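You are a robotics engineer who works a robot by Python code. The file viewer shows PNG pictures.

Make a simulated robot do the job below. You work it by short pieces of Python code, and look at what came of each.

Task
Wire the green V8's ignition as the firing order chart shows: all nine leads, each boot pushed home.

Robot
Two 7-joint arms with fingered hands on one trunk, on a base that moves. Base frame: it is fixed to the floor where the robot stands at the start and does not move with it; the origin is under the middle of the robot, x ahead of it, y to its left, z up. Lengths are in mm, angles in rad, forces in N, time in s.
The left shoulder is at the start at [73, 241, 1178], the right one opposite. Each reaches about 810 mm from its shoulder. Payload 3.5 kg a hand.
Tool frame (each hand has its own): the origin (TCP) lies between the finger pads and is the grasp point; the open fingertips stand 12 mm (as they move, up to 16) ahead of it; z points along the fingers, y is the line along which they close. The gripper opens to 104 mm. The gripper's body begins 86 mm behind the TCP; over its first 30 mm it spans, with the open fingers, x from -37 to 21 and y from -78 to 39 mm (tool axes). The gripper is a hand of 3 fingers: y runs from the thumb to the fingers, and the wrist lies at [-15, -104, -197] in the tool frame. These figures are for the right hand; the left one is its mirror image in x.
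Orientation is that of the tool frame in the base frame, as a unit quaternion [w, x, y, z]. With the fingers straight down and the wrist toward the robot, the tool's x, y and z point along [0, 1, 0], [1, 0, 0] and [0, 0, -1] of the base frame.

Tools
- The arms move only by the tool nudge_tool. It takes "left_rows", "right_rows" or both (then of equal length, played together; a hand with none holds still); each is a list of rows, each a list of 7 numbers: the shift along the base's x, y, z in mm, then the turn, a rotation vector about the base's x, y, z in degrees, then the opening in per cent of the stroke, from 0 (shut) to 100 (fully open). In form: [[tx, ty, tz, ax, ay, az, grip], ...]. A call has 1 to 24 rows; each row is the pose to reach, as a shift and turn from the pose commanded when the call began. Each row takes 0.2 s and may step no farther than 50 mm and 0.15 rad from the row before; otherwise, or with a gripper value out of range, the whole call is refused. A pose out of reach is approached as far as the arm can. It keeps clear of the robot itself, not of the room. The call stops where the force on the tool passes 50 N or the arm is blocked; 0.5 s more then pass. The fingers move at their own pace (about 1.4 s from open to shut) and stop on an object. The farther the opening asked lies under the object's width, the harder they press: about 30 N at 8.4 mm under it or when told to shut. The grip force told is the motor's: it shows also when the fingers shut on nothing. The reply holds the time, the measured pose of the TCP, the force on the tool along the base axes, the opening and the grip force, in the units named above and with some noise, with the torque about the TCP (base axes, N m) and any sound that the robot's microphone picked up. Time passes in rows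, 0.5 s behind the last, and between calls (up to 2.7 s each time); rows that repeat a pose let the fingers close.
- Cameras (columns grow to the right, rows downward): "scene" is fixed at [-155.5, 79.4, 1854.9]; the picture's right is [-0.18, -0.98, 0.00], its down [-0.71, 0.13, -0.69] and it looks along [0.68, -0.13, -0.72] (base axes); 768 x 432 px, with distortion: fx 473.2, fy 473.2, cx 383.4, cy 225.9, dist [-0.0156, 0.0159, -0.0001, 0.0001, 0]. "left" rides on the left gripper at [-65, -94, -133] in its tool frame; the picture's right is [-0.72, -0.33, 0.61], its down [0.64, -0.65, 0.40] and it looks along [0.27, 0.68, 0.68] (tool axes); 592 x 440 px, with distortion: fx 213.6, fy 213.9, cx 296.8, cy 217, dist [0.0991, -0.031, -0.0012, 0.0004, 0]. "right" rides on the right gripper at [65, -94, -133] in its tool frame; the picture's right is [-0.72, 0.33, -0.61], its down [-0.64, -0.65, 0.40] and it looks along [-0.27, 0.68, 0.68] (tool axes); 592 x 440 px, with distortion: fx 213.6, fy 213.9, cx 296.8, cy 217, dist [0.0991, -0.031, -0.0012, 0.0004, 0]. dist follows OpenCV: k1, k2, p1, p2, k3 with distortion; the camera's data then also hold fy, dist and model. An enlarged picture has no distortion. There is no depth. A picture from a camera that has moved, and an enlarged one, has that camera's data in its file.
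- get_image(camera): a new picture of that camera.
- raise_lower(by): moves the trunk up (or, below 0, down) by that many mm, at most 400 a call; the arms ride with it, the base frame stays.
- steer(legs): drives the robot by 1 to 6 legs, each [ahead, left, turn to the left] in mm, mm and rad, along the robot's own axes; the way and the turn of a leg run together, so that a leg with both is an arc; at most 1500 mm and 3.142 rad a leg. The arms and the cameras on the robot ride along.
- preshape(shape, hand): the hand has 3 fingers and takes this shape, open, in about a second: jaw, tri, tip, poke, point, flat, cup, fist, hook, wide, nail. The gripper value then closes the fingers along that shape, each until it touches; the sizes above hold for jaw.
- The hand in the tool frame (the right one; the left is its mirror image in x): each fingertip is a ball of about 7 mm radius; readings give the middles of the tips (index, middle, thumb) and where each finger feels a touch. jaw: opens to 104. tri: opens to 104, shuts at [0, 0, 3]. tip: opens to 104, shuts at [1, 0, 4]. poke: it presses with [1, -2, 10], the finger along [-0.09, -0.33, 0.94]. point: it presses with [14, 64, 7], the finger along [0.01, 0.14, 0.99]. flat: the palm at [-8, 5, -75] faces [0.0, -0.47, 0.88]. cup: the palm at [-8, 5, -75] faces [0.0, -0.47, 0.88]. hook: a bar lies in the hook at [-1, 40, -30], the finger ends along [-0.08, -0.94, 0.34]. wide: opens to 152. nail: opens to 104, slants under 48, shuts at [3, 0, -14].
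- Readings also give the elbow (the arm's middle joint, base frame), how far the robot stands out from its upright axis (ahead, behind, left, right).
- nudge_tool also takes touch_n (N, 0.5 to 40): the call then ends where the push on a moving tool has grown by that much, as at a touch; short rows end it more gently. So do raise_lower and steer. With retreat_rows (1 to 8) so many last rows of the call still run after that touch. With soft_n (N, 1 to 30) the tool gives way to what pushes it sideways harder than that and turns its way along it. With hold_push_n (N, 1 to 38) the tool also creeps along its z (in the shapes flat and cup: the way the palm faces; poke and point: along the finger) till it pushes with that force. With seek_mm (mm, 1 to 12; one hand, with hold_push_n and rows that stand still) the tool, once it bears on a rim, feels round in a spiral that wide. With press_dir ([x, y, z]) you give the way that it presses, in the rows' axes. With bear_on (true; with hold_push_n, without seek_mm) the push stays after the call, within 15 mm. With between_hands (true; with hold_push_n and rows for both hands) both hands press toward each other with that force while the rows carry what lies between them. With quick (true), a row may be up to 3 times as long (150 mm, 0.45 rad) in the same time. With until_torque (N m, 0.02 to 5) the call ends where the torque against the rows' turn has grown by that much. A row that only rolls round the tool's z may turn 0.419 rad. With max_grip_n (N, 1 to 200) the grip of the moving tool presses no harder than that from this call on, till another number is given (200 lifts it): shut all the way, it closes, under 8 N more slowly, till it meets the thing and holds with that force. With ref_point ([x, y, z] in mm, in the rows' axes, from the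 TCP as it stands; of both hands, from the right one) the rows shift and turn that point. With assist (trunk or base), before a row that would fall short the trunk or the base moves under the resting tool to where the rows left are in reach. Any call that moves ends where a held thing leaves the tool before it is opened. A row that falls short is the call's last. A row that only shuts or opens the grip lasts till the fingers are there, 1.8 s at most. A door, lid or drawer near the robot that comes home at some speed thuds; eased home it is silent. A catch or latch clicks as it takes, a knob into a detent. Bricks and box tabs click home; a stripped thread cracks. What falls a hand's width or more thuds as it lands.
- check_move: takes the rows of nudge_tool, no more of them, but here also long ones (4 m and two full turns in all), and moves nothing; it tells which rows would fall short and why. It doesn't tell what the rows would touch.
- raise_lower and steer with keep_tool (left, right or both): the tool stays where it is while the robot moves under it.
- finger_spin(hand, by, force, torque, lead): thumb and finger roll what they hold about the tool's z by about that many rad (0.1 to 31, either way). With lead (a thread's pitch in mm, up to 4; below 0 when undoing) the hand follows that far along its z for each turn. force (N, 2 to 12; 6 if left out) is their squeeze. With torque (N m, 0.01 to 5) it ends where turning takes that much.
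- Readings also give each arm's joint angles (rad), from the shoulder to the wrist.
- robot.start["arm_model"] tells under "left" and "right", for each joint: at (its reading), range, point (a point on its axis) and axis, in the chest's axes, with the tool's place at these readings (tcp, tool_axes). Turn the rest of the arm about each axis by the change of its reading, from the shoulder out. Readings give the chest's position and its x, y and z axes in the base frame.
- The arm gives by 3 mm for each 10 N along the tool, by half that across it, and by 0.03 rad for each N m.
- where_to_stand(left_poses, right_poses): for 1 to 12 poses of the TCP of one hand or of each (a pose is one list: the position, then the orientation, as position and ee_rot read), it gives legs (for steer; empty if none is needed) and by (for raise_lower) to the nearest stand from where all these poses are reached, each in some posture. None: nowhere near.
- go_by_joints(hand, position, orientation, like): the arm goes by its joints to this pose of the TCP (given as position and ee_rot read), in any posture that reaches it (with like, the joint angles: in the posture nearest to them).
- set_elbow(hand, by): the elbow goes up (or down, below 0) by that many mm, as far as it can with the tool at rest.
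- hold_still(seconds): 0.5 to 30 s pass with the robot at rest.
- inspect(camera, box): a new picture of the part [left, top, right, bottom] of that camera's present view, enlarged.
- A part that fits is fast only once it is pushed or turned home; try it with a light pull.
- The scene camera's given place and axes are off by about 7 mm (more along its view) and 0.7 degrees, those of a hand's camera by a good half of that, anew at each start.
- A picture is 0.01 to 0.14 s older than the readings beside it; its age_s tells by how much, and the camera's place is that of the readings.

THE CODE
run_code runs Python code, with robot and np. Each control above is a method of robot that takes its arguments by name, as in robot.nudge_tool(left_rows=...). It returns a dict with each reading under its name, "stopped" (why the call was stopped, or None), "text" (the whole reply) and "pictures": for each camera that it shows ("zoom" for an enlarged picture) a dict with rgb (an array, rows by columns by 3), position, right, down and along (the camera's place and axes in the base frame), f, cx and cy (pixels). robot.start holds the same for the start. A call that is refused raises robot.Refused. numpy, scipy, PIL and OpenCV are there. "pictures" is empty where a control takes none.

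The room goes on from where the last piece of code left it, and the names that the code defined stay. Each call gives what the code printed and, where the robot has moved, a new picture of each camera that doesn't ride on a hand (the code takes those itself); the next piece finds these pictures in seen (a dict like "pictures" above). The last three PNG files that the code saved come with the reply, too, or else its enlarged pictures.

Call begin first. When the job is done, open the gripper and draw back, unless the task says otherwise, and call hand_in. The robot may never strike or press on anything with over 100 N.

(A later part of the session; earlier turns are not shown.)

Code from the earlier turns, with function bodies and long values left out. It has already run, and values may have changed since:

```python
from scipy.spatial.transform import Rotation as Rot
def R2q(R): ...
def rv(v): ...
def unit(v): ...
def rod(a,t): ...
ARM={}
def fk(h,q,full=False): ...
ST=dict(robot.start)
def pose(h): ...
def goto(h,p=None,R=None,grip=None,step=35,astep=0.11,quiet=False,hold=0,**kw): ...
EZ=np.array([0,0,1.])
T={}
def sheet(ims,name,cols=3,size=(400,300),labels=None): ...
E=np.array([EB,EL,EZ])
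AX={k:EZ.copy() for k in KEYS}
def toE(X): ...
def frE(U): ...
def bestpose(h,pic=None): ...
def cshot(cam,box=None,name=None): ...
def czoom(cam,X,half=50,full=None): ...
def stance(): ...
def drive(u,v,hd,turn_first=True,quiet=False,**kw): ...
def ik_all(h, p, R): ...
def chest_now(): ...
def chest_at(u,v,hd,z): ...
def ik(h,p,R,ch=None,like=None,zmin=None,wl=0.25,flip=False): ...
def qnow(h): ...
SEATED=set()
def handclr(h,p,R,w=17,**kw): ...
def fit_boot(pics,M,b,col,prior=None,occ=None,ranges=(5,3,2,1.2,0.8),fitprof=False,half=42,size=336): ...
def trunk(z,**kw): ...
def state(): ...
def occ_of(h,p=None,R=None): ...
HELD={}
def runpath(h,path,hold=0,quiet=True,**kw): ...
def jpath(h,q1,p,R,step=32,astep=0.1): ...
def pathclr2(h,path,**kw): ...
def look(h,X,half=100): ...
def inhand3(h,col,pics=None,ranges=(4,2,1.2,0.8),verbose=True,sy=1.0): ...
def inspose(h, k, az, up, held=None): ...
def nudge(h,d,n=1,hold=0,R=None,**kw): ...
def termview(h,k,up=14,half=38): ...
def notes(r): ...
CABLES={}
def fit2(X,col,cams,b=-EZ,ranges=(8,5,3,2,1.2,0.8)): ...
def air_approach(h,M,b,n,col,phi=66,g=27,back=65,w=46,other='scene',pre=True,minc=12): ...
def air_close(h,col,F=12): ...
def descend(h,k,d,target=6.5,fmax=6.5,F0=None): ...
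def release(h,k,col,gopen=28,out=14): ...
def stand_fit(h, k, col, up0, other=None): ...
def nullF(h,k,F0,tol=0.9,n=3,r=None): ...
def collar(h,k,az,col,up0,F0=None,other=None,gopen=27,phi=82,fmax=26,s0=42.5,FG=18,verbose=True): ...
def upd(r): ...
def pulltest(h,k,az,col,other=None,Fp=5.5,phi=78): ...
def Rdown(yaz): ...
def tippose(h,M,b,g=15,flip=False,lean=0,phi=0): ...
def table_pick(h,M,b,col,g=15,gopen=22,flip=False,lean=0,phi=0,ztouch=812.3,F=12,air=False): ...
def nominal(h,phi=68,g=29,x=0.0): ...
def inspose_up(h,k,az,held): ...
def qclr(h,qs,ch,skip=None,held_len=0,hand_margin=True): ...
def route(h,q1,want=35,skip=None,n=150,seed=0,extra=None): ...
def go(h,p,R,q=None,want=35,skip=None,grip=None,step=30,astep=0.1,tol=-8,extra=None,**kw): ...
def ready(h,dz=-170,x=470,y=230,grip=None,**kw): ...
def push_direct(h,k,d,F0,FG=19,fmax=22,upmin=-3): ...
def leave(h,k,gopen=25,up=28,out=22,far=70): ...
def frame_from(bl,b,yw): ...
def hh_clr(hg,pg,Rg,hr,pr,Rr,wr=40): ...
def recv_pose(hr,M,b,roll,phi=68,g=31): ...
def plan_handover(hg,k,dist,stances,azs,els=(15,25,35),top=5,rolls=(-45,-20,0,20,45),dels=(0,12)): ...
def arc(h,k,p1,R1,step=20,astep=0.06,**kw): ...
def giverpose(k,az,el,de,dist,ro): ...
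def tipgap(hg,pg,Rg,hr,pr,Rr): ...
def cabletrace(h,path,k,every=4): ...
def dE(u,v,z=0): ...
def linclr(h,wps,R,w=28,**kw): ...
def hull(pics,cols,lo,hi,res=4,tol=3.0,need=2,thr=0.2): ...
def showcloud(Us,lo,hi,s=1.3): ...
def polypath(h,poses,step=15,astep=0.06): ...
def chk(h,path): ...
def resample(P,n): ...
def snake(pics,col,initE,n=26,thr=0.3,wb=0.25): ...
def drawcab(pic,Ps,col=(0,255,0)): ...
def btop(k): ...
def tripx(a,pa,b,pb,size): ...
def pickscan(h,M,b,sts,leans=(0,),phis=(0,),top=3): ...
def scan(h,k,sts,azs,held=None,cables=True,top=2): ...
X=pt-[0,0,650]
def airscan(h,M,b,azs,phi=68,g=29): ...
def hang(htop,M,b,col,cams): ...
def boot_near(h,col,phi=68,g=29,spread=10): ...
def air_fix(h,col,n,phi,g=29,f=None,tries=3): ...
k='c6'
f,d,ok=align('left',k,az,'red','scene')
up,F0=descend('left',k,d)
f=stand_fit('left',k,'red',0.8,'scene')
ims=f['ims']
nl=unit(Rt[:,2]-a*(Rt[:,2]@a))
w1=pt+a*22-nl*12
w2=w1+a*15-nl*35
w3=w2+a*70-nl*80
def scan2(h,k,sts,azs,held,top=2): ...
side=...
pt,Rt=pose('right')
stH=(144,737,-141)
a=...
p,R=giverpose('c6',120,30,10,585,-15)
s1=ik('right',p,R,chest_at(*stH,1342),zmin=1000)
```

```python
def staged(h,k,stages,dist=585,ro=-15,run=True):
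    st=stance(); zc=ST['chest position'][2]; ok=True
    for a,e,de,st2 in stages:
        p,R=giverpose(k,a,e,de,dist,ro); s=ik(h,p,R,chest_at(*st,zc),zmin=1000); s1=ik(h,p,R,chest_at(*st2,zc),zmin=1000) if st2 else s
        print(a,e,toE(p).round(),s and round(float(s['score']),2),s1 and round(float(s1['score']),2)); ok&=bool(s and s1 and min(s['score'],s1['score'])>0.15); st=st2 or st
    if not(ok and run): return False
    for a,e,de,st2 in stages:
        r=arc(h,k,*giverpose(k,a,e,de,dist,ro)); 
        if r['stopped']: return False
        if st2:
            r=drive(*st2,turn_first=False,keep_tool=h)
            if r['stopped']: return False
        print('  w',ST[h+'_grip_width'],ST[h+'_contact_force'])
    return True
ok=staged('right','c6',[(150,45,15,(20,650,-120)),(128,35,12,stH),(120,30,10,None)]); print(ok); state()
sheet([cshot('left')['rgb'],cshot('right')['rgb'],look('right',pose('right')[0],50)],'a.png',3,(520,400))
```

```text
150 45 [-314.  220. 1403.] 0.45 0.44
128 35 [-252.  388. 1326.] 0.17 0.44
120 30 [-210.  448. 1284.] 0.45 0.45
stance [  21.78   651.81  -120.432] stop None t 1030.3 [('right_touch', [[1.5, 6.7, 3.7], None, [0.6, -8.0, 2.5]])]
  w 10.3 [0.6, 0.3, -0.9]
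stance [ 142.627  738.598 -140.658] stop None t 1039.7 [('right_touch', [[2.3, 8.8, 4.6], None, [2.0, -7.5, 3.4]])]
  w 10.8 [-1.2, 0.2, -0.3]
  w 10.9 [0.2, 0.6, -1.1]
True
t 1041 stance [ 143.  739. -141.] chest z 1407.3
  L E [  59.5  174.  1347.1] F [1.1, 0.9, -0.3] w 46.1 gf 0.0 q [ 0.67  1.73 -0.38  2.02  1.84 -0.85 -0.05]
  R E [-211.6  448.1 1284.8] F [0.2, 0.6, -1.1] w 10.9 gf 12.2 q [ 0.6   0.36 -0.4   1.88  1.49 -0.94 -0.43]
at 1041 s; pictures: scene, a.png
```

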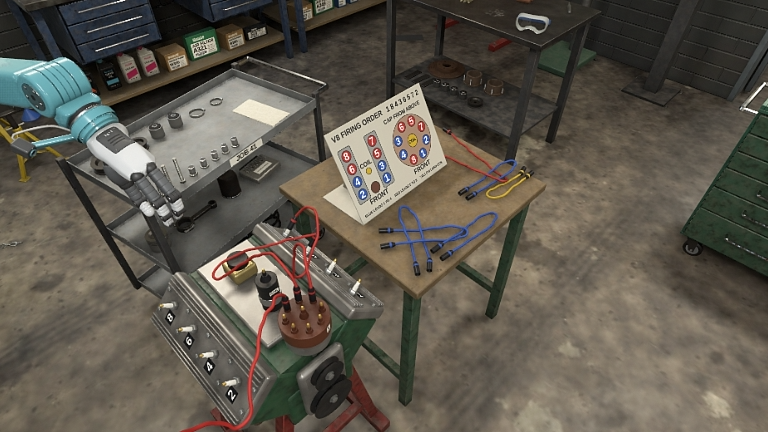

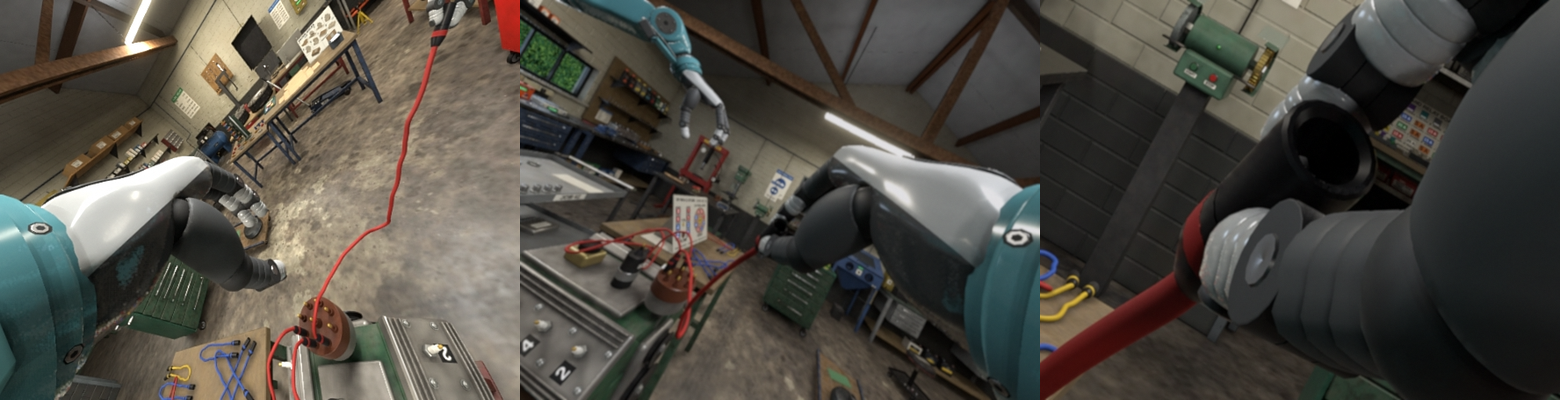

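```python
def ho_fit(hg,col,cams,Ml=np.array([3.5,-0.7,-12.]),bl=unit(np.array([0.12,0.08,-0.99]))):
    pt,Rt=bestpose(hg); best=None; occ=np.r_[occ_of('left'),occ_of('right')]
    M0,b0=pt+Rt@Ml,Rt@bl; Z=[czoom(c,M0-b0*22,50 if c!='scene' else 64) for c in cams]
    for tx in (-0.25,0,0.25):
        b1=unit(b0+Rt[:,0]*tx); c0=M0-b0*15; f=fit_boot(Z,c0+b1*15,b1,col,occ=occ,ranges=(6,4,2,1.2,0.8))
        if best is None or f['n']>best['n']: best=f
    f=best; HELD[hg]=(Rt.T@(f['M']-pt),Rt.T@f['b']); print('  held',HELD[hg][0].round(1),HELD[hg][1].round(2),'E',toE(f['M']).round(1),(E@f['b']).round(2),'edges',f['n'],f['N']); return f
def ho_roll(hg,M,b,g=31,verbose=True):
    hr='left' if hg=='right' else 'right'; pt,Rt=bestpose(hg); out=[]
    for ro in range(-60,61,10):
        p,R,nn=recv_pose(hr,M,b,ro,68,g); s=ik(hr,p,R,zmin=1000,like=QR*1.0,wl=0.03); s1=ik(hr,p-nn*75-b*25,R,zmin=1000)
        if not(s and s1): continue
        c=min(hh_clr(hg,pt,Rt,hr,p,R,17),hh_clr(hg,pt,Rt,hr,p,R,46)); out.append((min(c,6)/10+min(s['score'],s1['score'],0.35)-abs(ro)/1000-0.1*abs(R[:,1]@Rt[:,1]),ro,p,R,nn,s['q'],c,s['score']))
    out.sort(key=lambda t:-t[0])
    if verbose:
        for o in out[:3]: print('  roll',o[1],'clr %.1f score %.2f'%(o[6],o[7]),o[5].round(1))
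    return out[0]
f=ho_fit('right','red',('right','left')); Mh,bh=f['M'],f['b']; o=ho_roll('right',Mh,bh)
CABLES['up']=snake([cshot('left'),cshot('scene'),cshot('right')],'red',[btop('c6'),btop('c6')+[-20,40,60],[-80,220,1080],toE(Mh-bh*45)],n=19)
sheet(f['ims'],'a.png',2,(450,450))
```

```text
held [  4.1   1.5 -11.7] [ 0.18  0.09 -0.98] E [-211.5  455.7 1294.6] [-0.21  0.64  0.74] edges 78 84
  roll -20 clr 4.5 score 0.41 [ 0.5  0.2 -0.3  1.4  2.  -1.2  0.6]
  roll -30 clr 4.7 score 0.41 [ 0.6  0.2 -0.3  1.3  2.  -1.3  0.8]
  roll -10 clr 2.2 score 0.40 [ 0.4  0.2 -0.3  1.5  2.1 -1.   0.5]
  cable length 654 [[40, 16, 997], [-10, 81, 1062], [-79, 160, 1059], [-135, 220, 1013], [-138, 273, 1054], [-159, 335, 1157], [-202, 427, 1262]]
at 1041 s; pictures: a.png
```

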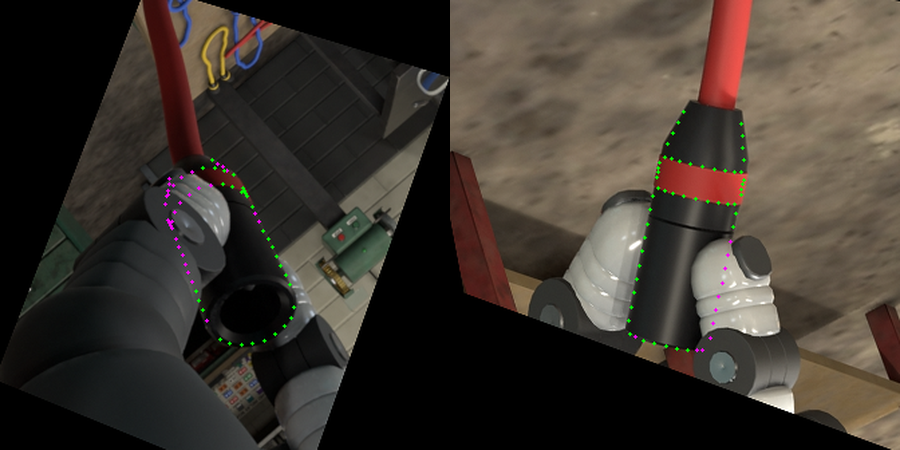

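```python
def ho_approach(hg,col,Mh,bh,o):
    hr='left' if hg=='right' else 'right'; _,ro,p_,R_,nn,q,_,_=o
    s=ik(hr,p_-nn*75-bh*25,R_,like=q,wl=0.3,zmin=1000)
    r=go(hr,p_-nn*75-bh*25,R_,q=s['q'],grip=46,want=25); CABLES.pop('up',None)
    r=goto(hr,p_-nn*20-bh*7,R_,step=12,quiet=True,hold=2); print(notes(r))
    f=fit2(Mh-bh*31,col,(hr,hg),b=bh,ranges=(6,4,3,2,1.2,0.8))
    if f['n']<45 or np.linalg.norm(f['M']-Mh)>8: print('  CHECK'); f['ok']=False; return f
    return air_approach(hr,f['M'],f['b'],nn,col,68,31,pre=False,other=hg)
f=ho_approach('right','red',Mh,bh,o); print(f['ok']); state()
sheet(f['ims'],'a.png',2,(450,450))
```

```text
[]
boot at E [-212.7  455.  1294. ] axis E [-0.233  0.63   0.741] edges 53 61
  centring error [-0.   0.5  0.9] axis [-0.315 -0.013  0.949] edges 71 80
True
t 1049 stance [ 143.  739. -141.] chest z 1405.5
  L E [-204.5  432.3 1269. ] F [0.3, 0.2, 0.0] w 46.1 gf 0.0 q [ 0.6   0.41 -0.63  1.43  2.37 -0.91  0.51]
  R E [-211.4  448.  1284.6] F [1.2, -1.2, 0.1] w 11.1 gf 11.4 q [ 0.6   0.35 -0.4   1.88  1.49 -0.94 -0.43]
at 1049 s; pictures: scene, a.png
```

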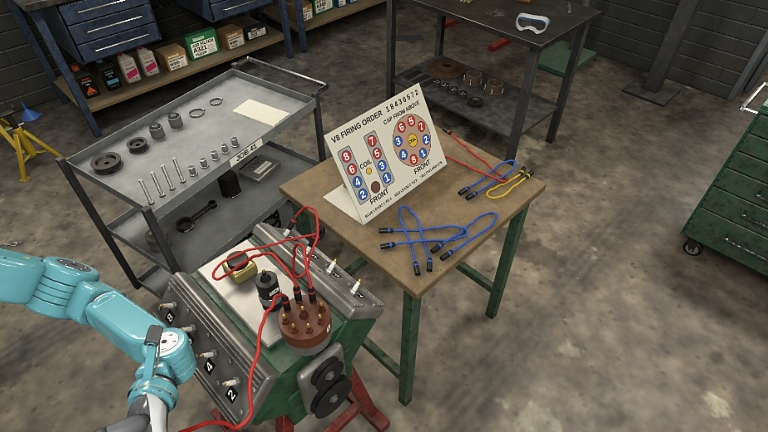

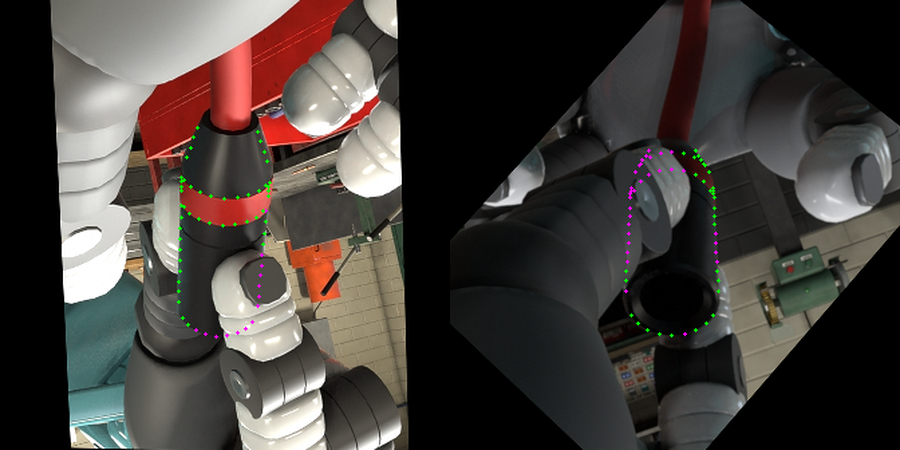

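```python
def ho_finish(hg,col,bh):
    hr='left' if hg=='right' else 'right'; f=air_close(hr,col)
    t=ST[hr+'_touch']
    if f is None or t is None or any(x is None for x in t) or not 5<ST[hr+'_grip_width']<13: print('  NOT HELD WELL'); return f,False
    r=goto(hg,grip=28,quiet=True); pt,Rt=pose(hg); r=goto(hg,pt+bh*55,Rt,step=10,quiet=True,hold=1); print(notes(r))
    ph,Rh=bestpose(hr); X=ph+Rh@(HELD[hr][0]-HELD[hr][1]*22)
    f=inhand3(hr,col,pics=[czoom(hg,X,50)],ranges=(5,3,2,1.2,0.8)); return f,True
bh=f['b']; nudge('left',bh*1.8,hold=1); HELD['left']=(HELD['left'][0]-HELD['left'][1]*1.8,HELD['left'][1])
f,ok=ho_finish('right','red',bh); print(ok); state()
sheet(f['ims'],'a.png',2,(450,450))
```

```text
5N 7.7 [[-5.6, 7.6, 4.7], [5.7, 7.6, 2.5], [-0.5, -7.4, 3.7]] []
  12N 7.5 8.5 [[-5.6, 7.2, 3.8], [5.8, 7.2, 3.1], [0.2, -6.6, 3.5]] []
  left mouth [-10.8  -1.1  30. ] axis [-0.335 -0.049  0.941] held at s=28.7 c [-1.2  0.3  3. ] edges 30 32 moved 2.7 mm 2.4 deg
[]
  left mouth [-10.1  -0.1  30.2] axis [-0.303 -0.034  0.952] held at s=28.1 c [-1.6  0.8  3.4] edges 64 76 moved 1.2 mm 2.1 deg
True
t 1058 stance [ 143.  739. -141.] chest z 1405.5
  L E [-205.4  434.  1270.9] F [0.3, 0.4, 0.0] w 8.2 gf 8.2 q [ 0.6   0.41 -0.63  1.43  2.37 -0.91  0.52]
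  R E [-223.9  485.7 1322.8] F [-0.2, 0.1, -0.1] w 29.9 gf 0.1 q [ 0.63  0.45 -0.32  1.97  1.55 -1.   -0.33]
at 1058 s; pictures: scene, a.png
```

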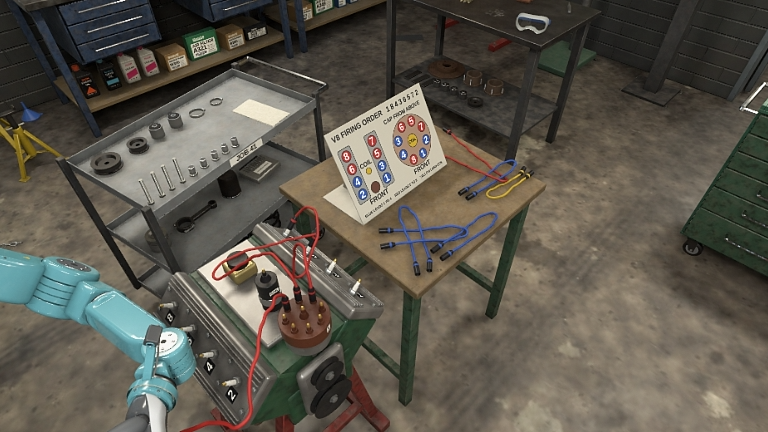

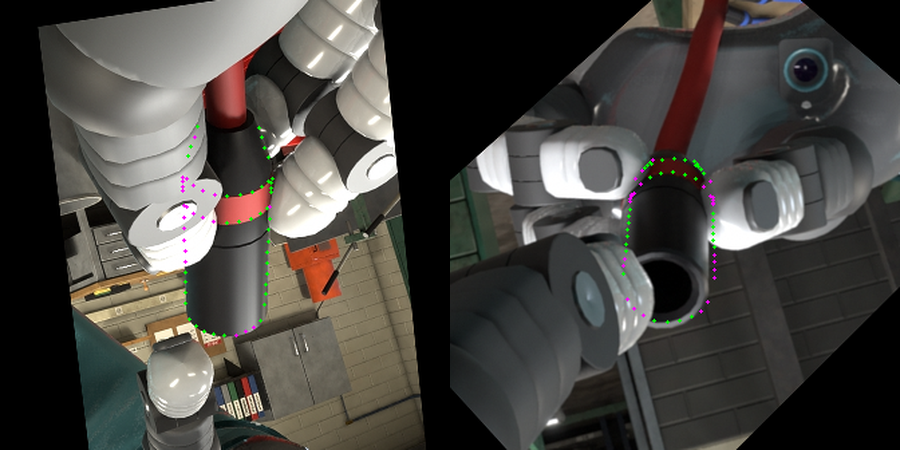

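```python
r=nudge('left',[0,0,0],hold=3,max_grip_n=13); print(r['left_grip_force'],r['left_grip_width'],ST['left_touch'])
pr_,Rr_=pose('right'); r=goto('right',pr_+dE(-70,110,20),Rr_,step=30,quiet=True); print(notes(r))
def midpose(h,kc,R1,st2,lo,hi,n=500,dmin=400,dmax=560,seed=0,zc=None):
    rng=np.random.default_rng(seed); pt,Rt=pose(h); zc=zc or ST['chest position'][2]; ch2=chest_at(*st2,zc); c0=T[kc]+[0,0,30]; out=[]
    b=Rt@HELD[h][1]; ax=unit(np.cross(b,-EZ))
    for i in range(n):
        p=frE(rng.uniform(lo,hi)); d=np.linalg.norm(p-c0)
        if not dmin<d<dmax: continue
        Rm=rod(ax,np.radians(rng.uniform(70,130)))@Rt; Rm=rv(Rot.from_matrix(R1@Rm.T).as_rotvec()*rng.uniform(0,0.4))@Rm
        s0=ik(h,p,Rm,like=qnow(h),wl=0.03,zmin=1000)
        if not s0 or s0['q'][5]>-0.3: continue
        s1=ik(h,p,Rm,ch2,like=s0['q'],wl=0.1,zmin=1000)
        if s1: out.append((min(s0['score'],s1['score']),p,Rm,s0['q'],s1['q']))
    out.sort(key=lambda t:-t[0]); o=out[0]; print(round(o[0],2),toE(o[1]).round(),(E@o[2][:,2]).round(2),o[3].round(1),o[4].round(1)); return o
az=205; R1=inspose('left','p6',az,60)[1]; stP=(430,850,-140)
o=midpose('left','c6',R1,stP,(-150,200,1150),(150,480,1320))
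path=jpath('left',o[3],o[1],o[2],15,0.05); cabletrace('left',path,'c6',6); print(pathclr2('left',path))
```

```text
9.2 8.2 [[-6.0, 7.9, 5.2], [5.3, 6.9, 3.0], [-1.3, -7.4, 2.8]]
[]
0.3 [  91.  290. 1305.] [-0.08  0.46 -0.89] [ 0.1  1.3  0.4  2.2  1.8 -1.5  0.7] [ 1.5  0.5 -1.   0.8  1.5 -1.4  0.3]
   0 [-195.  424. 1272.] d 544 dir [ 0.17 -0.23 -0.96] clr [422. 259.]
   6 [-123.  373. 1280.] d 483 dir [ 0.43 -0.08 -0.9 ] clr [373. 232.]
   12 [ -57.  342. 1285.] d 444 dir [ 0.7   0.09 -0.71] clr [343. 265.]
   18 [  -5.  324. 1288.] d 424 dir [ 0.86  0.26 -0.43] clr [340. 313.]
   24 [  38.  309. 1292.] d 415 dir [ 0.91  0.41 -0.11] clr [354. 348.]
   30 [  75.  297. 1299.] d 413 dir [0.83 0.52 0.21] clr [360. 373.]
   33 [  91.  290. 1305.] d 414 dir [0.74 0.56 0.36] clr [363. 387.]
(np.float64(232.01207825596657), np.float64(174.40828197697195))
at 1060 s; pictures: scene
```

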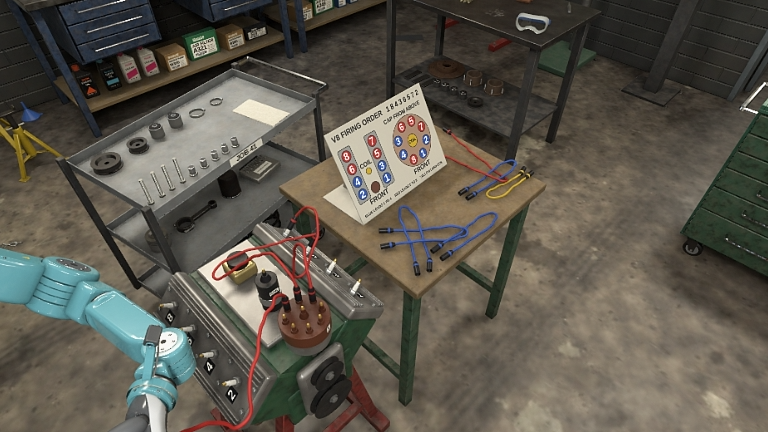

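```python
r=runpath('left',jpath('left',o[3],o[1],o[2],12,0.045),hold=1); print(notes(r)); 
f=inhand3('left','red',ranges=(5,3,2,1.2,0.8)); print(ST['left_touch']); state()
sheet(f['ims']+[cshot('right')['rgb']],'a.png',2,(600,450))
```

```text
[]
  left mouth [-13.8  -2.6  28.4] axis [-0.42  -0.107  0.901] held at s=28.3 c [-1.9  0.5  2.8] edges 42 43 moved 4.8 mm 8.4 deg
[[-6.3, 8.3, 4.4], [7.2, 7.4, 2.2], [-0.9, -6.9, 3.9]]
t 1069 stance [ 143.  739. -141.] chest z 1404.6
  L E [  91.   288.4 1305.8] F [-0.4, -0.5, -0.7] w 8.1 gf 9.1 q [ 0.41  2.03 -0.34  2.2   2.26 -0.83  0.32]
  R E [-292.5  593.4 1343.8] F [-1.0, 0.2, 0.1] w 29.9 gf 0.1 q [ 0.54  0.66 -0.02  1.93  1.9  -1.18 -0.48]
at 1070 s; pictures: scene, a.png
```

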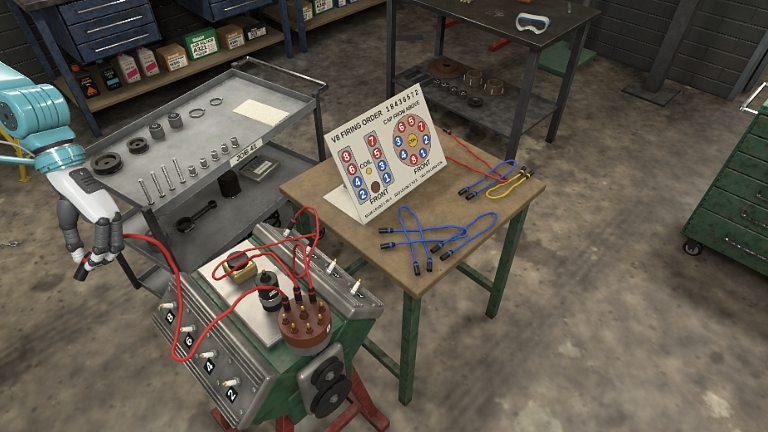

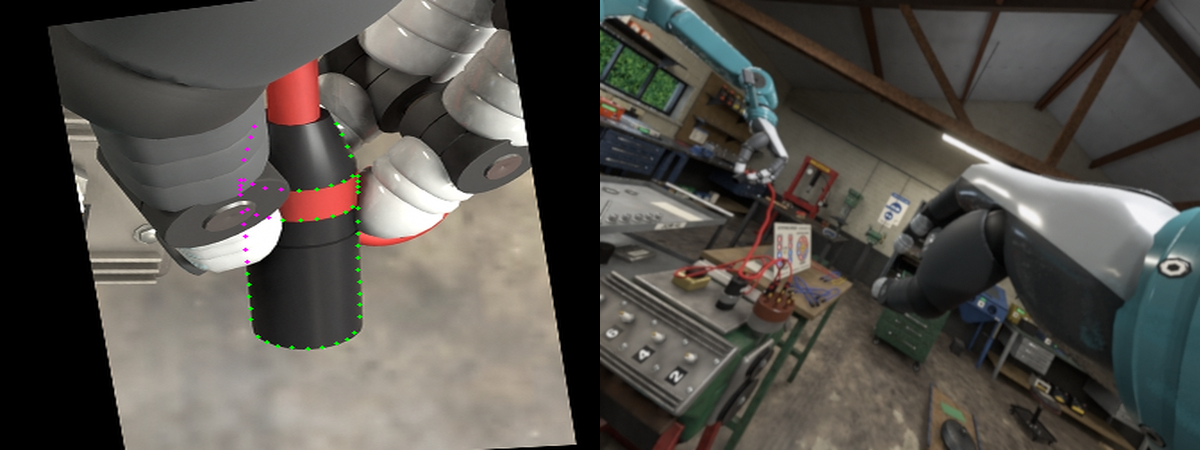

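```python
r=drive(*stP,turn_first=False,keep_tool='left'); r=trunk(1280); state()
p1,R1=inspose('left','p6',az,60); p1h=p1+dE(0,0,60)
s=ik('left',p1h,R1,zmin=930,like=qnow('left'),wl=0.1); print(s['q'].round(2),s['score'])
path=jpath('left',s['q'],p1h,R1,12,0.045); cabletrace('left',path,'c6',6); print(qclr('left',np.linspace(qnow('left'),s['q'],12),chest_now())[0].round())
```

```text
stance [ 393.993  833.796 -140.658] stop None t 1078.3 [('left_touch', [[-7.2, 6.5, 3.3], [7.1, 7.3, 1.5], [-0.3, -7.0, 4.6]]), ('cut short', 'leg 1')]
  * left_touch [[-7.3, 6.7, 3.8], [6.8, 6.5, 1.7], [0.2, -7.4, 3.8]]
t 1081 stance [ 394.  834. -141.] chest z 1279.5
  L E [  91.9  292.  1179.1] F [-0.4, 0.5, -0.7] w 7.7 gf 9.5 q [-0.95  2.4   0.93  1.31  2.3  -0.89  0.33]
  R E [ -40.3  693.4 1217.3] F [0.0, -0.1, 0.4] w 29.9 gf 0.1 q [ 0.53  0.66  0.04  2.    1.89 -1.19 -0.44]
[ 0.49  0.92 -1.21  1.98 -0.84 -1.44  0.8 ] 0.1255402772324859
   0 [ 100.  284. 1176.] d 326 dir [0.73 0.67 0.15] clr [271. 285.]
   6 [ 150.  235. 1160.] d 293 dir [0.47 0.84 0.29] clr [237. 254.]
   12 [ 204.  191. 1145.] d 281 dir [0.12 0.94 0.33] clr [200. 228.]
   18 [ 263.  153. 1131.] d 294 dir [-0.24  0.94  0.26] clr [180. 217.]
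   24 [ 326.  122. 1117.] d 327 dir [-0.51  0.85  0.1 ] clr [183. 215.]
   30 [ 391.   98. 1100.] d 375 dir [-0.67  0.74 -0.09] clr [194. 225.]
   36 [ 458.   82. 1078.] d 431 dir [-0.72  0.63 -0.3 ] clr [202. 241.]
   42 [ 523.   76. 1049.] d 489 dir [-0.68  0.54 -0.5 ] clr [198. 236.]
   48 [ 575.   83. 1002.] d 539 dir [-0.52  0.51 -0.68] clr [184. 191.]
   54 [563. 106. 940.] d 534 dir [-0.24  0.62 -0.74] clr [110. 114.]
   60 [502. 129. 912.] d 483 dir [-0.07  0.78 -0.62] clr [52. 69.]
   66 [435. 153. 905.] d 429 dir [ 0.03  0.91 -0.41] clr [24. 79.]
   72 [370. 182. 912.] d 380 dir [ 0.07  0.99 -0.13] clr [49. 92.]
   78 [309. 216. 929.] d 342 dir [0.07 0.98 0.21] clr [ 69. 121.]
   84 [254. 254. 954.] d 323 dir [0.05 0.83 0.56] clr [103. 168.]
   85 [246. 261. 959.] d 322 dir [0.04 0.79 0.61] clr [108. 177.]
[257. 206. 178. 196. 199. 195. 167. 116.  62.  24.  58. 108.]
at 1081 s; pictures: scene
```

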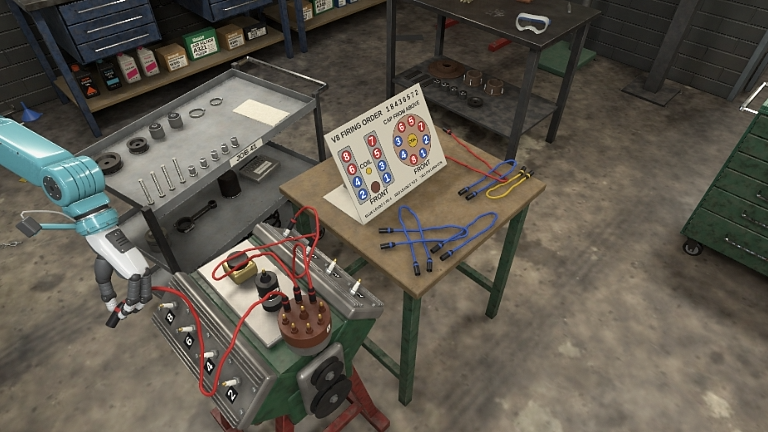

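```python
print(ST['left_elbow'] if 'left_elbow' in ST else [k_ for k_ in ST if 'elbow' in k_])
r=upd(robot.set_elbow(hand='left',by=-300)); print(notes(r)); state()
pt,Rt=pose('left'); pmid=frE([230,260,1130]); w=Rot.from_matrix(R1@Rt.T).as_rotvec(); print(np.degrees(E@w))
path=polypath('left',[(pmid,rv(w*0.55)@Rt),(p1h,R1)],step=12,astep=0.045); print(chk('left',path)); cabletrace('left',path,'c6',6)
q=qnow('left')
for p_,R_ in path[::6]:
    s=ik('left',p_,R_,like=q,wl=0.2,zmin=930); q=s['q'] if s else q; print(s and (round(float(s['score']),2),q.round(1)))
```

```text
[684.0, 678.3, 1387.7]
[]
t 1082 stance [ 394.  834. -141.] chest z 1277.6
  L E [  91.5  290.6 1177.7] F [-0.2, 0.3, -0.1] w 7.7 gf 9.3 q [-1.17  2.33  1.33  1.31  2.   -1.04  0.45]
  R E [ -41.3  693.  1215.4] F [0.0, 0.3, 1.0] w 29.9 gf 0.0 q [ 0.53  0.66  0.04  2.    1.89 -1.19 -0.44]
[-96.976 -13.016  -2.533]
left hand would fall short: row 18, 19, 20 (row 18: joint 1, 2 at its end (1 is at the shoulder); short by 14.0 mm and 0.052 rad; another posture of the arm reaches the last pose; with assist the robot looks for a place from which the rows are in reach)
left fingertips at the last pose, as now bent 
   0 [  98.  289. 1175.] d 330 dir [0.74 0.65 0.16] clr [276. 290.]
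   6 [ 138.  280. 1162.] d 325 dir [0.6  0.71 0.37] clr [277. 305.]
   12 [ 177.  272. 1148.] d 326 dir [0.41 0.74 0.54] clr [280. 316.]
   18 [ 217.  263. 1135.] d 333 dir [0.19 0.75 0.63] clr [267. 327.]
   24 [ 234.  260. 1092.] d 325 dir [0.07 0.77 0.64] clr [234. 314.]
   30 [ 239.  261. 1035.] d 317 dir [0.04 0.79 0.62] clr [179. 253.]
   36 [244. 261. 978.] d 319 dir [0.04 0.79 0.61] clr [125. 195.]
   38 [246. 261. 959.] d 322 dir [0.04 0.79 0.61] clr [108. 177.]
(0.04, array([-1. ,  2.4,  1. ,  1.4,  2.2, -0.9,  0.4]))
(0.15, array([-0.8,  2.2,  0.9,  1.7,  1.8, -0.9,  0.6]))
(0.26, array([-0.7,  2.1,  0.8,  1.9,  1.3, -0.9,  0.9]))
(0.29, array([-0.7,  2.1,  0.7,  2.2,  0.9, -1. ,  1. ]))
(0.14, array([-0.8,  2.1,  0.6,  2.3,  0.4, -1.2,  1.2]))
(0.08, array([ 0.3,  0.9, -0.6,  2.3, -0.3, -1.4,  0.4]))
(0.35, array([ 0.3,  0.9, -0.9,  2.1, -0.7, -1.3,  0.6]))
at 1082 s; pictures: scene
```

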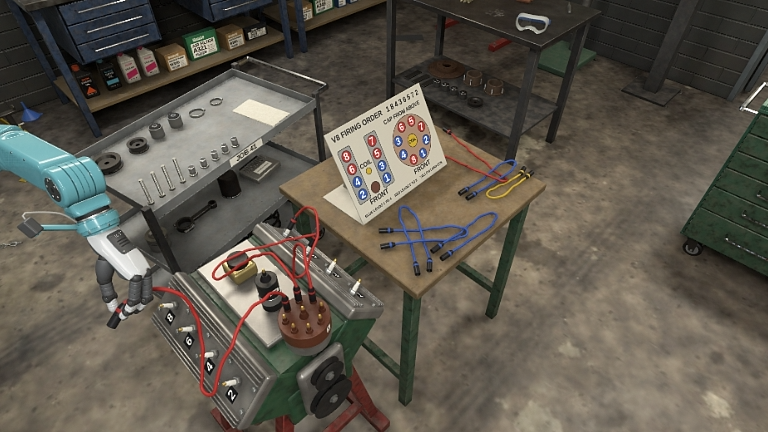

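```python
c_,C_=chest_now(); print(ARM['left']['rng'].round(2).tolist())
def swivels(h,p,R,ch=None):
    c_,C_=chest_now() if ch is None else ch; Q,El,W=ik_all(h,C_.T@(p-c_),C_.T@R); m=Q[:,5]<0.1; return Q[m],El[m]
for i in (12,18,22,26):
    Q,El=swivels('left',*path[i]); print(i,toE(path[i][0]).round()); print(' | '.join(' '.join('%.1f'%x for x in q[[0,1,2,4,5,6]]) for q in Q[::2]))
```

```text
[[-1.15, 2.97], [-0.4, 2.57], [-2.57, 2.57], [0.03, 2.51], [-2.86, 2.86], [-2.01, 2.01], [-3.0, 3.0]]
12 [ 177.  272. 1148.]
0.9 0.4 -0.0 0.4 -2.0 0.0 | 0.9 0.5 -0.1 0.6 -1.9 0.1 | 0.9 0.6 -0.3 0.7 -1.8 0.3 | 1.0 0.8 -0.4 0.8 -1.7 0.4 | 1.1 0.9 -0.6 0.9 -1.6 0.5 | 1.2 1.0 -0.8 1.0 -1.5 0.6 | 1.4 1.1 -1.1 1.1 -1.4 0.6 | 1.7 1.1 -1.4 1.2 -1.2 0.7 | 2.0 1.1 -1.8 1.2 -1.1 0.8 | 2.3 1.0 -2.2 1.3 -1.0 0.8 | 2.5 0.9 -2.4 1.4 -0.8 0.9 | 2.6 -0.4 2.6 -1.4 -0.7 -1.7 | 1.0 -0.3 0.5 -0.4 -2.0 -0.8 | -1.0 2.1 1.1 1.3 -1.0 0.8 | -0.7 2.1 0.8 1.3 -0.9 0.9 | -0.6 2.2 0.6 1.4 -0.7 0.9 | -0.5 2.4 0.4 1.4 -0.6 0.9 | -0.4 2.5 0.3 1.5 -0.5 1.0
18 [ 217.  263. 1135.]
0.7 0.1 0.2 0.0 -2.0 -0.5 | 0.7 0.3 0.1 0.2 -1.9 -0.3 | 0.7 0.4 -0.0 0.3 -1.9 -0.1 | 0.7 0.6 -0.1 0.4 -1.9 0.0 | 0.7 0.7 -0.2 0.5 -1.8 0.2 | 0.8 0.9 -0.4 0.6 -1.7 0.3 | 0.9 1.0 -0.5 0.7 -1.6 0.5 | 1.1 1.1 -0.8 0.8 -1.5 0.6 | 1.4 1.2 -1.1 0.8 -1.4 0.7 | 1.8 1.2 -1.6 0.9 -1.3 0.8 | 2.2 1.2 -2.1 0.9 -1.1 0.9 | 2.5 1.1 -2.4 0.9 -1.0 1.0 | 0.9 -0.4 0.5 -0.4 -1.8 -1.0 | 0.8 -0.2 0.4 -0.3 -1.9 -0.9 | 0.8 -0.1 0.3 -0.2 -1.9 -0.7 | 0.7 0.0 0.2 -0.0 -2.0 -0.5 | -1.0 2.0 1.1 0.9 -1.1 0.9 | -0.7 2.1 0.7 0.9 -1.0 1.0 | -0.5 2.2 0.5 0.9 -0.9 1.1 | -0.4 2.3 0.3 0.9 -0.8 1.3 | -0.4 2.5 0.2 0.8 -0.6 1.4
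22 [ 232.  260. 1111.]
0.5 0.1 0.2 -0.1 -1.8 -0.6 | 0.5 0.2 0.1 0.0 -1.8 -0.4 | 0.5 0.4 0.0 0.1 -1.8 -0.2 | 0.5 0.5 -0.1 0.2 -1.7 -0.1 | 0.5 0.7 -0.2 0.3 -1.7 0.1 | 0.6 0.8 -0.3 0.4 -1.6 0.2 | 0.7 1.0 -0.5 0.4 -1.6 0.4 | 0.8 1.1 -0.7 0.5 -1.5 0.5 | 1.1 1.2 -1.0 0.5 -1.4 0.7 | 1.6 1.3 -1.5 0.6 -1.3 0.8 | 2.0 1.2 -2.0 0.6 -1.3 1.0 | 2.3 1.1 -2.4 0.6 -1.2 1.1 | 0.7 -0.4 0.4 -0.3 -1.7 -1.0 | 0.6 -0.2 0.3 -0.3 -1.7 -0.9 | 0.6 -0.1 0.2 -0.2 -1.7 -0.7 | -1.1 1.9 1.1 0.6 -1.3 1.0 | -0.8 2.0 0.7 0.6 -1.2 1.1 | -0.6 2.1 0.5 0.6 -1.1 1.3 | -0.5 2.3 0.3 0.6 -1.0 1.4 | -0.5 2.4 0.2 0.5 -0.9 1.6
26 [ 235.  260. 1073.]
0.3 0.0 0.1 -0.2 -1.4 -0.6 | 0.3 0.2 0.0 -0.1 -1.5 -0.5 | 0.3 0.3 -0.0 -0.1 -1.5 -0.3 | 0.3 0.5 -0.1 -0.1 -1.5 -0.1 | 0.3 0.6 -0.2 -0.0 -1.5 0.0 | 0.4 0.8 -0.3 0.0 -1.5 0.2 | 0.5 0.9 -0.5 0.1 -1.5 0.4 | 0.6 1.1 -0.7 0.1 -1.5 0.5 | 0.9 1.2 -1.0 0.2 -1.5 0.7 | 1.3 1.2 -1.5 0.2 -1.4 0.9 | 1.7 1.2 -1.9 0.2 -1.4 1.0 | 2.0 1.1 -2.3 0.3 -1.3 1.2 | 2.2 1.0 -2.6 0.3 -1.3 1.4 | 0.4 -0.3 0.3 -0.2 -1.4 -0.9 | 0.3 -0.1 0.2 -0.2 -1.4 -0.8 | -1.1 2.0 0.8 0.3 -1.3 1.2 | -0.9 2.2 0.6 0.3 -1.3 1.4 | -0.8 2.3 0.4 0.3 -1.3 1.5 | -0.7 2.4 0.3 0.3 -1.2 1.7
at 1082 s; pictures: none, as the robot has not moved
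```

```python
r=runpath('left',path[:20],hold=1); print(notes(r)); state()
def jline(h,q0,q1,n=12):
    c_,C_=chest_now(); return [(C_@a+c_,C_@B) for a,B in (fk(h,q0+(q1-q0)*t) for t in np.linspace(0,1,n+1))]
q0=qnow('left'); best=[]
for i in (18,20,22,24,26):
    Q,El=swivels('left',*path[i])
    for q in Q:
        if 0.5<q[1]<1.4 and q[0]<1.7:
            F=jline('left',q0,q); dev=max(np.linalg.norm(p_-(F[0][0]+(F[-1][0]-F[0][0])*t)) for (p_,_),t in zip(F,np.linspace(0,1,13))); an=max(Rot.from_matrix(R_@F[0][1].T).magnitude() for _,R_ in F)
            best.append((dev,i,q,np.degrees(an),F))
best.sort(key=lambda t:t[0])
for b_ in best[:4]: print(round(b_[0]),b_[1],b_[2].round(2),round(b_[3]))
cabletrace('left',best[0][4],'c6',2)
f=inhand3('left','red',ranges=(5,3,2,1.2,0.8)); sheet(f['ims'],'a.png',1,(400,400))
```

```text
[]
t 1087 stance [ 394.  834. -141.] chest z 1280.9
  L E [ 223.7  262.  1133.6] F [0.3, -0.2, 0.1] w 6.7 gf 9.7 q [-0.66  2.05  0.66  2.21  0.83 -1.03  1.06]
  R E [ -41.2  692.7 1216.3] F [0.1, 0.2, -0.1] w 29.9 gf 0.1 q [ 0.53  0.65  0.04  2.    1.89 -1.19 -0.44]
141 20 [ 1.08  1.18 -0.86  2.25  0.66 -1.45  0.62] 18
142 20 [ 0.94  1.13 -0.7   2.25  0.63 -1.5   0.56] 17
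142 22 [ 0.95  1.16 -0.84  2.29  0.49 -1.46  0.62] 17
142 22 [ 0.83  1.1  -0.68  2.29  0.47 -1.5   0.55] 17
   0 [ 223.  261. 1134.] d 334 dir [0.15 0.75 0.64] clr [266. 329.]
   2 [ 289.  210. 1152.] d 351 dir [-0.25  0.79  0.56] clr [251. 318.]
   4 [ 335.  189. 1149.] d 373 dir [-0.44  0.78  0.45] clr [249. 314.]
   6 [ 349.  189. 1132.] d 378 dir [-0.46  0.8   0.39] clr [240. 307.]
   8 [ 328.  204. 1117.] d 364 dir [-0.34  0.85  0.4 ] clr [228. 298.]
   10 [ 284.  228. 1114.] d 343 dir [-0.13  0.86  0.49] clr [232. 303.]
   12 [ 230.  260. 1130.] d 336 dir [0.12 0.75 0.65] clr [263. 331.]
  left mouth [-19.1 -10.6  26.3] axis [-0.519 -0.305  0.799] held at s=31.0 c [-3.  -1.1  1.5] edges 31 40 moved 9.8 mm 14.0 deg
at 1087 s; pictures: scene, a.png
```

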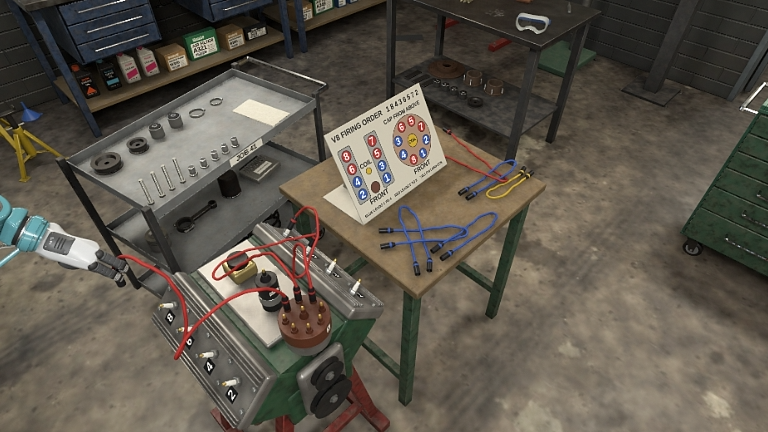

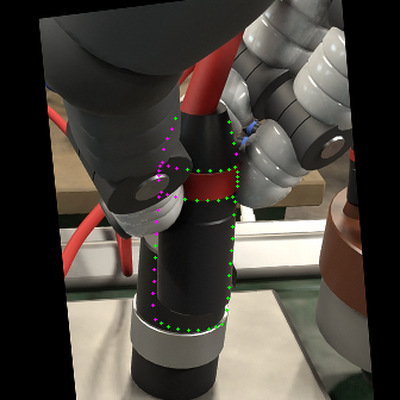

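```python
b_=best[1]; pe,Re=path[b_[1]]
r=upd(robot.go_by_joints(hand='left',position=list(map(float,pe)),orientation=list(map(float,R2q(Re))),like=list(map(float,b_[2])))); print(notes(r),r['stopped']); state(); print(ST['left_touch'])
pt,Rt=pose('left'); r=goto('left',pt+dE(25,0,-30),Rt,quiet=True,step=10,hold=1)
ph,Rh=bestpose('left'); X=ph+Rh@(HELD['left'][0]-HELD['left'][1]*22)
HELD['left']=(np.array([-15.,-4,28]),unit(np.array([-0.46,-0.15,0.87])))
f=inhand3('left','red',pics=[czoom('scene',X,64)],ranges=(6,4,3,2,1.2,0.8),sy=4); sheet(f['ims'],'a.png',2,(450,450))
```

```text
Traceback (most recent call last):
  File "code209", line 2, in <module>
    r=upd(robot.go_by_joints(hand='left',position=list(map(float,pe)),orientation=list(map(float,R2q(Re))),like=list(map(float,b_[2])))); print(notes(r),r['stopped']); state(); print(ST['left_touch'])
          ~~~~~~~~~~~~~~~~~~^^^^^^^^^^^^^^^^^^^^^^^^^^^^^^^^^^^^^^^^^^^^^^^^^^^^^^^^^^^^^^^^^^^^^^^^^^^^^^^^^^^^^^^^^^^^^^^^^^^^^^^^^^^
Refused: it found no way there; nothing moved
at 1088 s; pictures: scene
```

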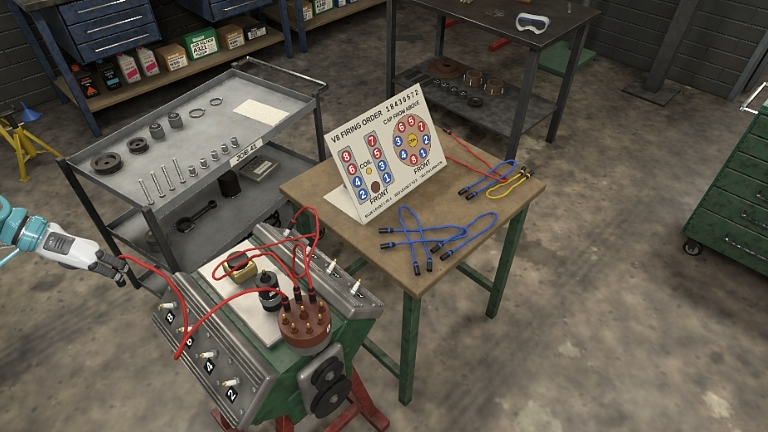

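```python
path2=jpath('left',b_[2],pe,Re,12,0.045); n2=len(path2); print(n2,chk('left',path2)[:100])
r=runpath('left',path2[:n2//2],hold=1); print(notes(r),qnow('left').round(2))
r=upd(robot.set_elbow(hand='left',by=-120)); print(notes(r),qnow('left').round(2)); state()
```

```text
26 every row is in reach
left fingertips at the last pose, as now bent (base frame): [[522.0, 470.0, 11
[] [-0.39  1.59  0.53  2.22  0.72 -1.28  0.79]
[] [-0.39  1.59  0.53  2.22  0.73 -1.28  0.79]
t 1092 stance [ 394.  834. -141.] chest z 1280.9
  L E [ 348.1  185.4 1137.6] F [-0.3, -0.1, -0.7] w 6.4 gf 12.5 q [-0.39  1.59  0.53  2.22  0.73 -1.28  0.79]
  R E [ -41.4  692.8 1216.2] F [0.1, 0.0, 0.1] w 29.9 gf 0.0 q [ 0.53  0.65  0.04  2.    1.89 -1.19 -0.44]
at 1092 s; pictures: scene
```

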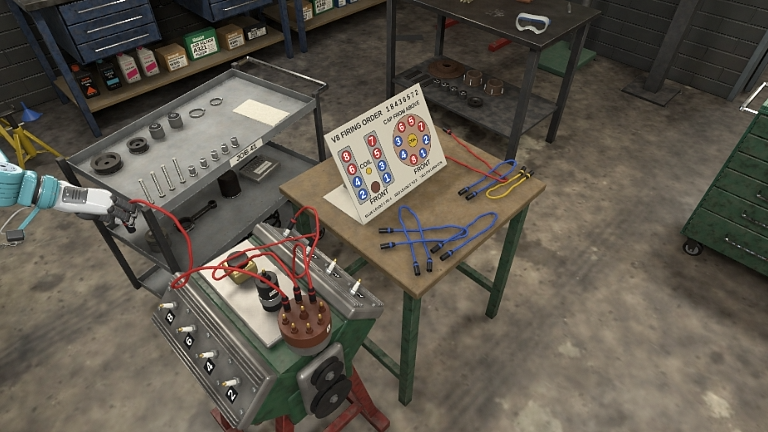

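```python
q0=qnow('left'); q1=q0.copy(); q1[1]=1.3; q1[0]+=0.12; q1[2]-=0.05; q1[4]-=0.25
F=jline('left',q0,q1,10); cabletrace('left',F,'c6',5); pe,Re=F[-1]
if min(handclr('left',pe,Re,17))>60:
    r=runpath('left',jpath('left',q1,pe,Re,12,0.045),hold=1); print(notes(r),qnow('left').round(2))
    r=upd(robot.set_elbow(hand='left',by=-80)); print(notes(r),qnow('left').round(2))
ph,Rh=bestpose('left'); HELD['left']=(np.array([-15.,-4,28]),unit(np.array([-0.46,-0.15,0.87]))); X=ph+Rh@(HELD['left'][0]-HELD['left'][1]*22)
f=inhand3('left','red',pics=[czoom('scene',X,64)],ranges=(6,4,3,2,1.2,0.8),sy=4); state(); print(ST['left_touch']); sheet(f['ims'],'a.png',2,(450,450))
```

```text
0 [ 347.  186. 1137.] d 377 dir [-0.46  0.8   0.39] clr [241. 307.]
   5 [ 361.  168. 1137.] d 381 dir [-0.58  0.69  0.42] clr [241. 307.]
   10 [ 373.  154. 1134.] d 385 dir [-0.68  0.58  0.45] clr [240. 308.]
[] [-0.38  1.34  0.55  2.23  0.48 -1.25  0.85]
[] [-0.02  1.09  0.38  2.23  0.43 -1.39  0.57]
  left mouth [-12.8  -4.9  30.2] axis [-0.318 -0.221  0.922] held at s=30.1 c [-3.3  1.7  2.5] edges 78 82 moved 3.2 mm 9.6 deg
t 1094 stance [ 394.  834. -141.] chest z 1278.8
  L E [ 373.9  154.3 1136.2] F [0.3, -0.1, -0.8] w 6.4 gf 13.1 q [-0.02  1.09  0.38  2.23  0.43 -1.39  0.57]
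  R E [ -41.3  692.7 1216.3] F [-0.5, -0.6, -0.3] w 29.9 gf 0.0 q [ 0.53  0.66  0.04  2.    1.89 -1.19 -0.44]
[[-6.8, 8.4, 4.6], [5.3, 7.3, 1.4], [0.3, -6.2, 3.6]]
at 1094 s; pictures: scene, a.png
```

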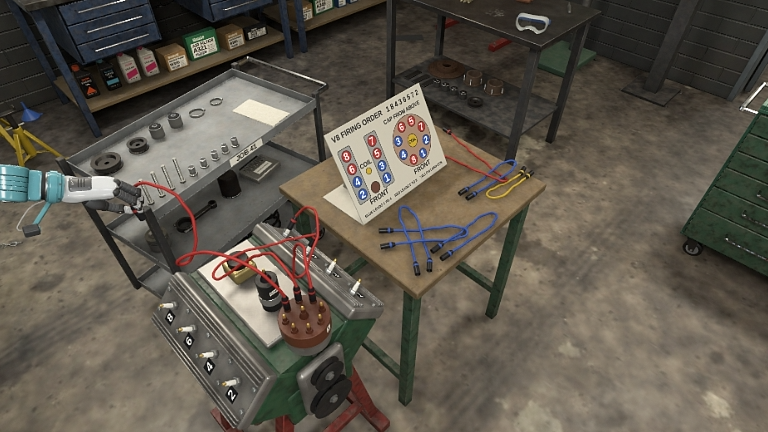

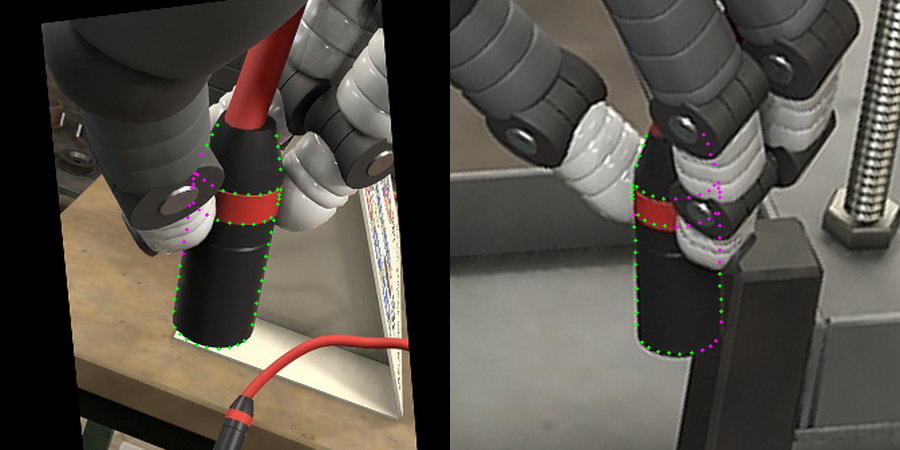

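```python
k='p6'; p1,R1=inspose('left',k,az,60); pt,Rt=pose('left'); w=Rot.from_matrix(R1@Rt.T).as_rotvec()
path=polypath('left',[(p1+dE(50,-30,110),rv(w*0.6)@Rt),(p1,R1)],step=12,astep=0.045); print(chk('left',path)[:150],pathclr2('left',path))
r=runpath('left',path,hold=1); print(notes(r)); state()
f=inhand3('left','red',ranges=(6,4,3,2,1.2,0.8)); sheet(f['ims']+[cshot('left')['rgb'],look('scene',T[k]+[0,0,80],110)],'a.png',3,(520,420))
```

```text
every row is in reach
left fingertips at the last pose, as now bent (base frame): [[534.0, 479.0, 896.0], [546.0, 480.0, 909.0], [555.0, 494.0, 894.0] (np.float64(60.01312204732379), np.float64(441.75361686014537))
[]
t 1100 stance [ 394.  834. -141.] chest z 1280.0
  L E [247.6 259.5 900.5] F [-0.2, 0.3, -1.2] w 6.1 gf 12.7 q [-0.07  0.61 -0.49  1.79 -1.26 -0.82  0.87]
  R E [ -41.5  692.7 1216.2] F [-0.3, 0.5, 0.5] w 29.9 gf 0.0 q [ 0.53  0.66  0.04  2.    1.89 -1.19 -0.44]
  left mouth [-11.   -8.5  30.1] axis [-0.265 -0.332  0.905] held at s=30.5 c [-2.9  1.6  2.5] edges 31 39 moved 4.0 mm 7.1 deg
at 1100 s; pictures: scene, a.png
```

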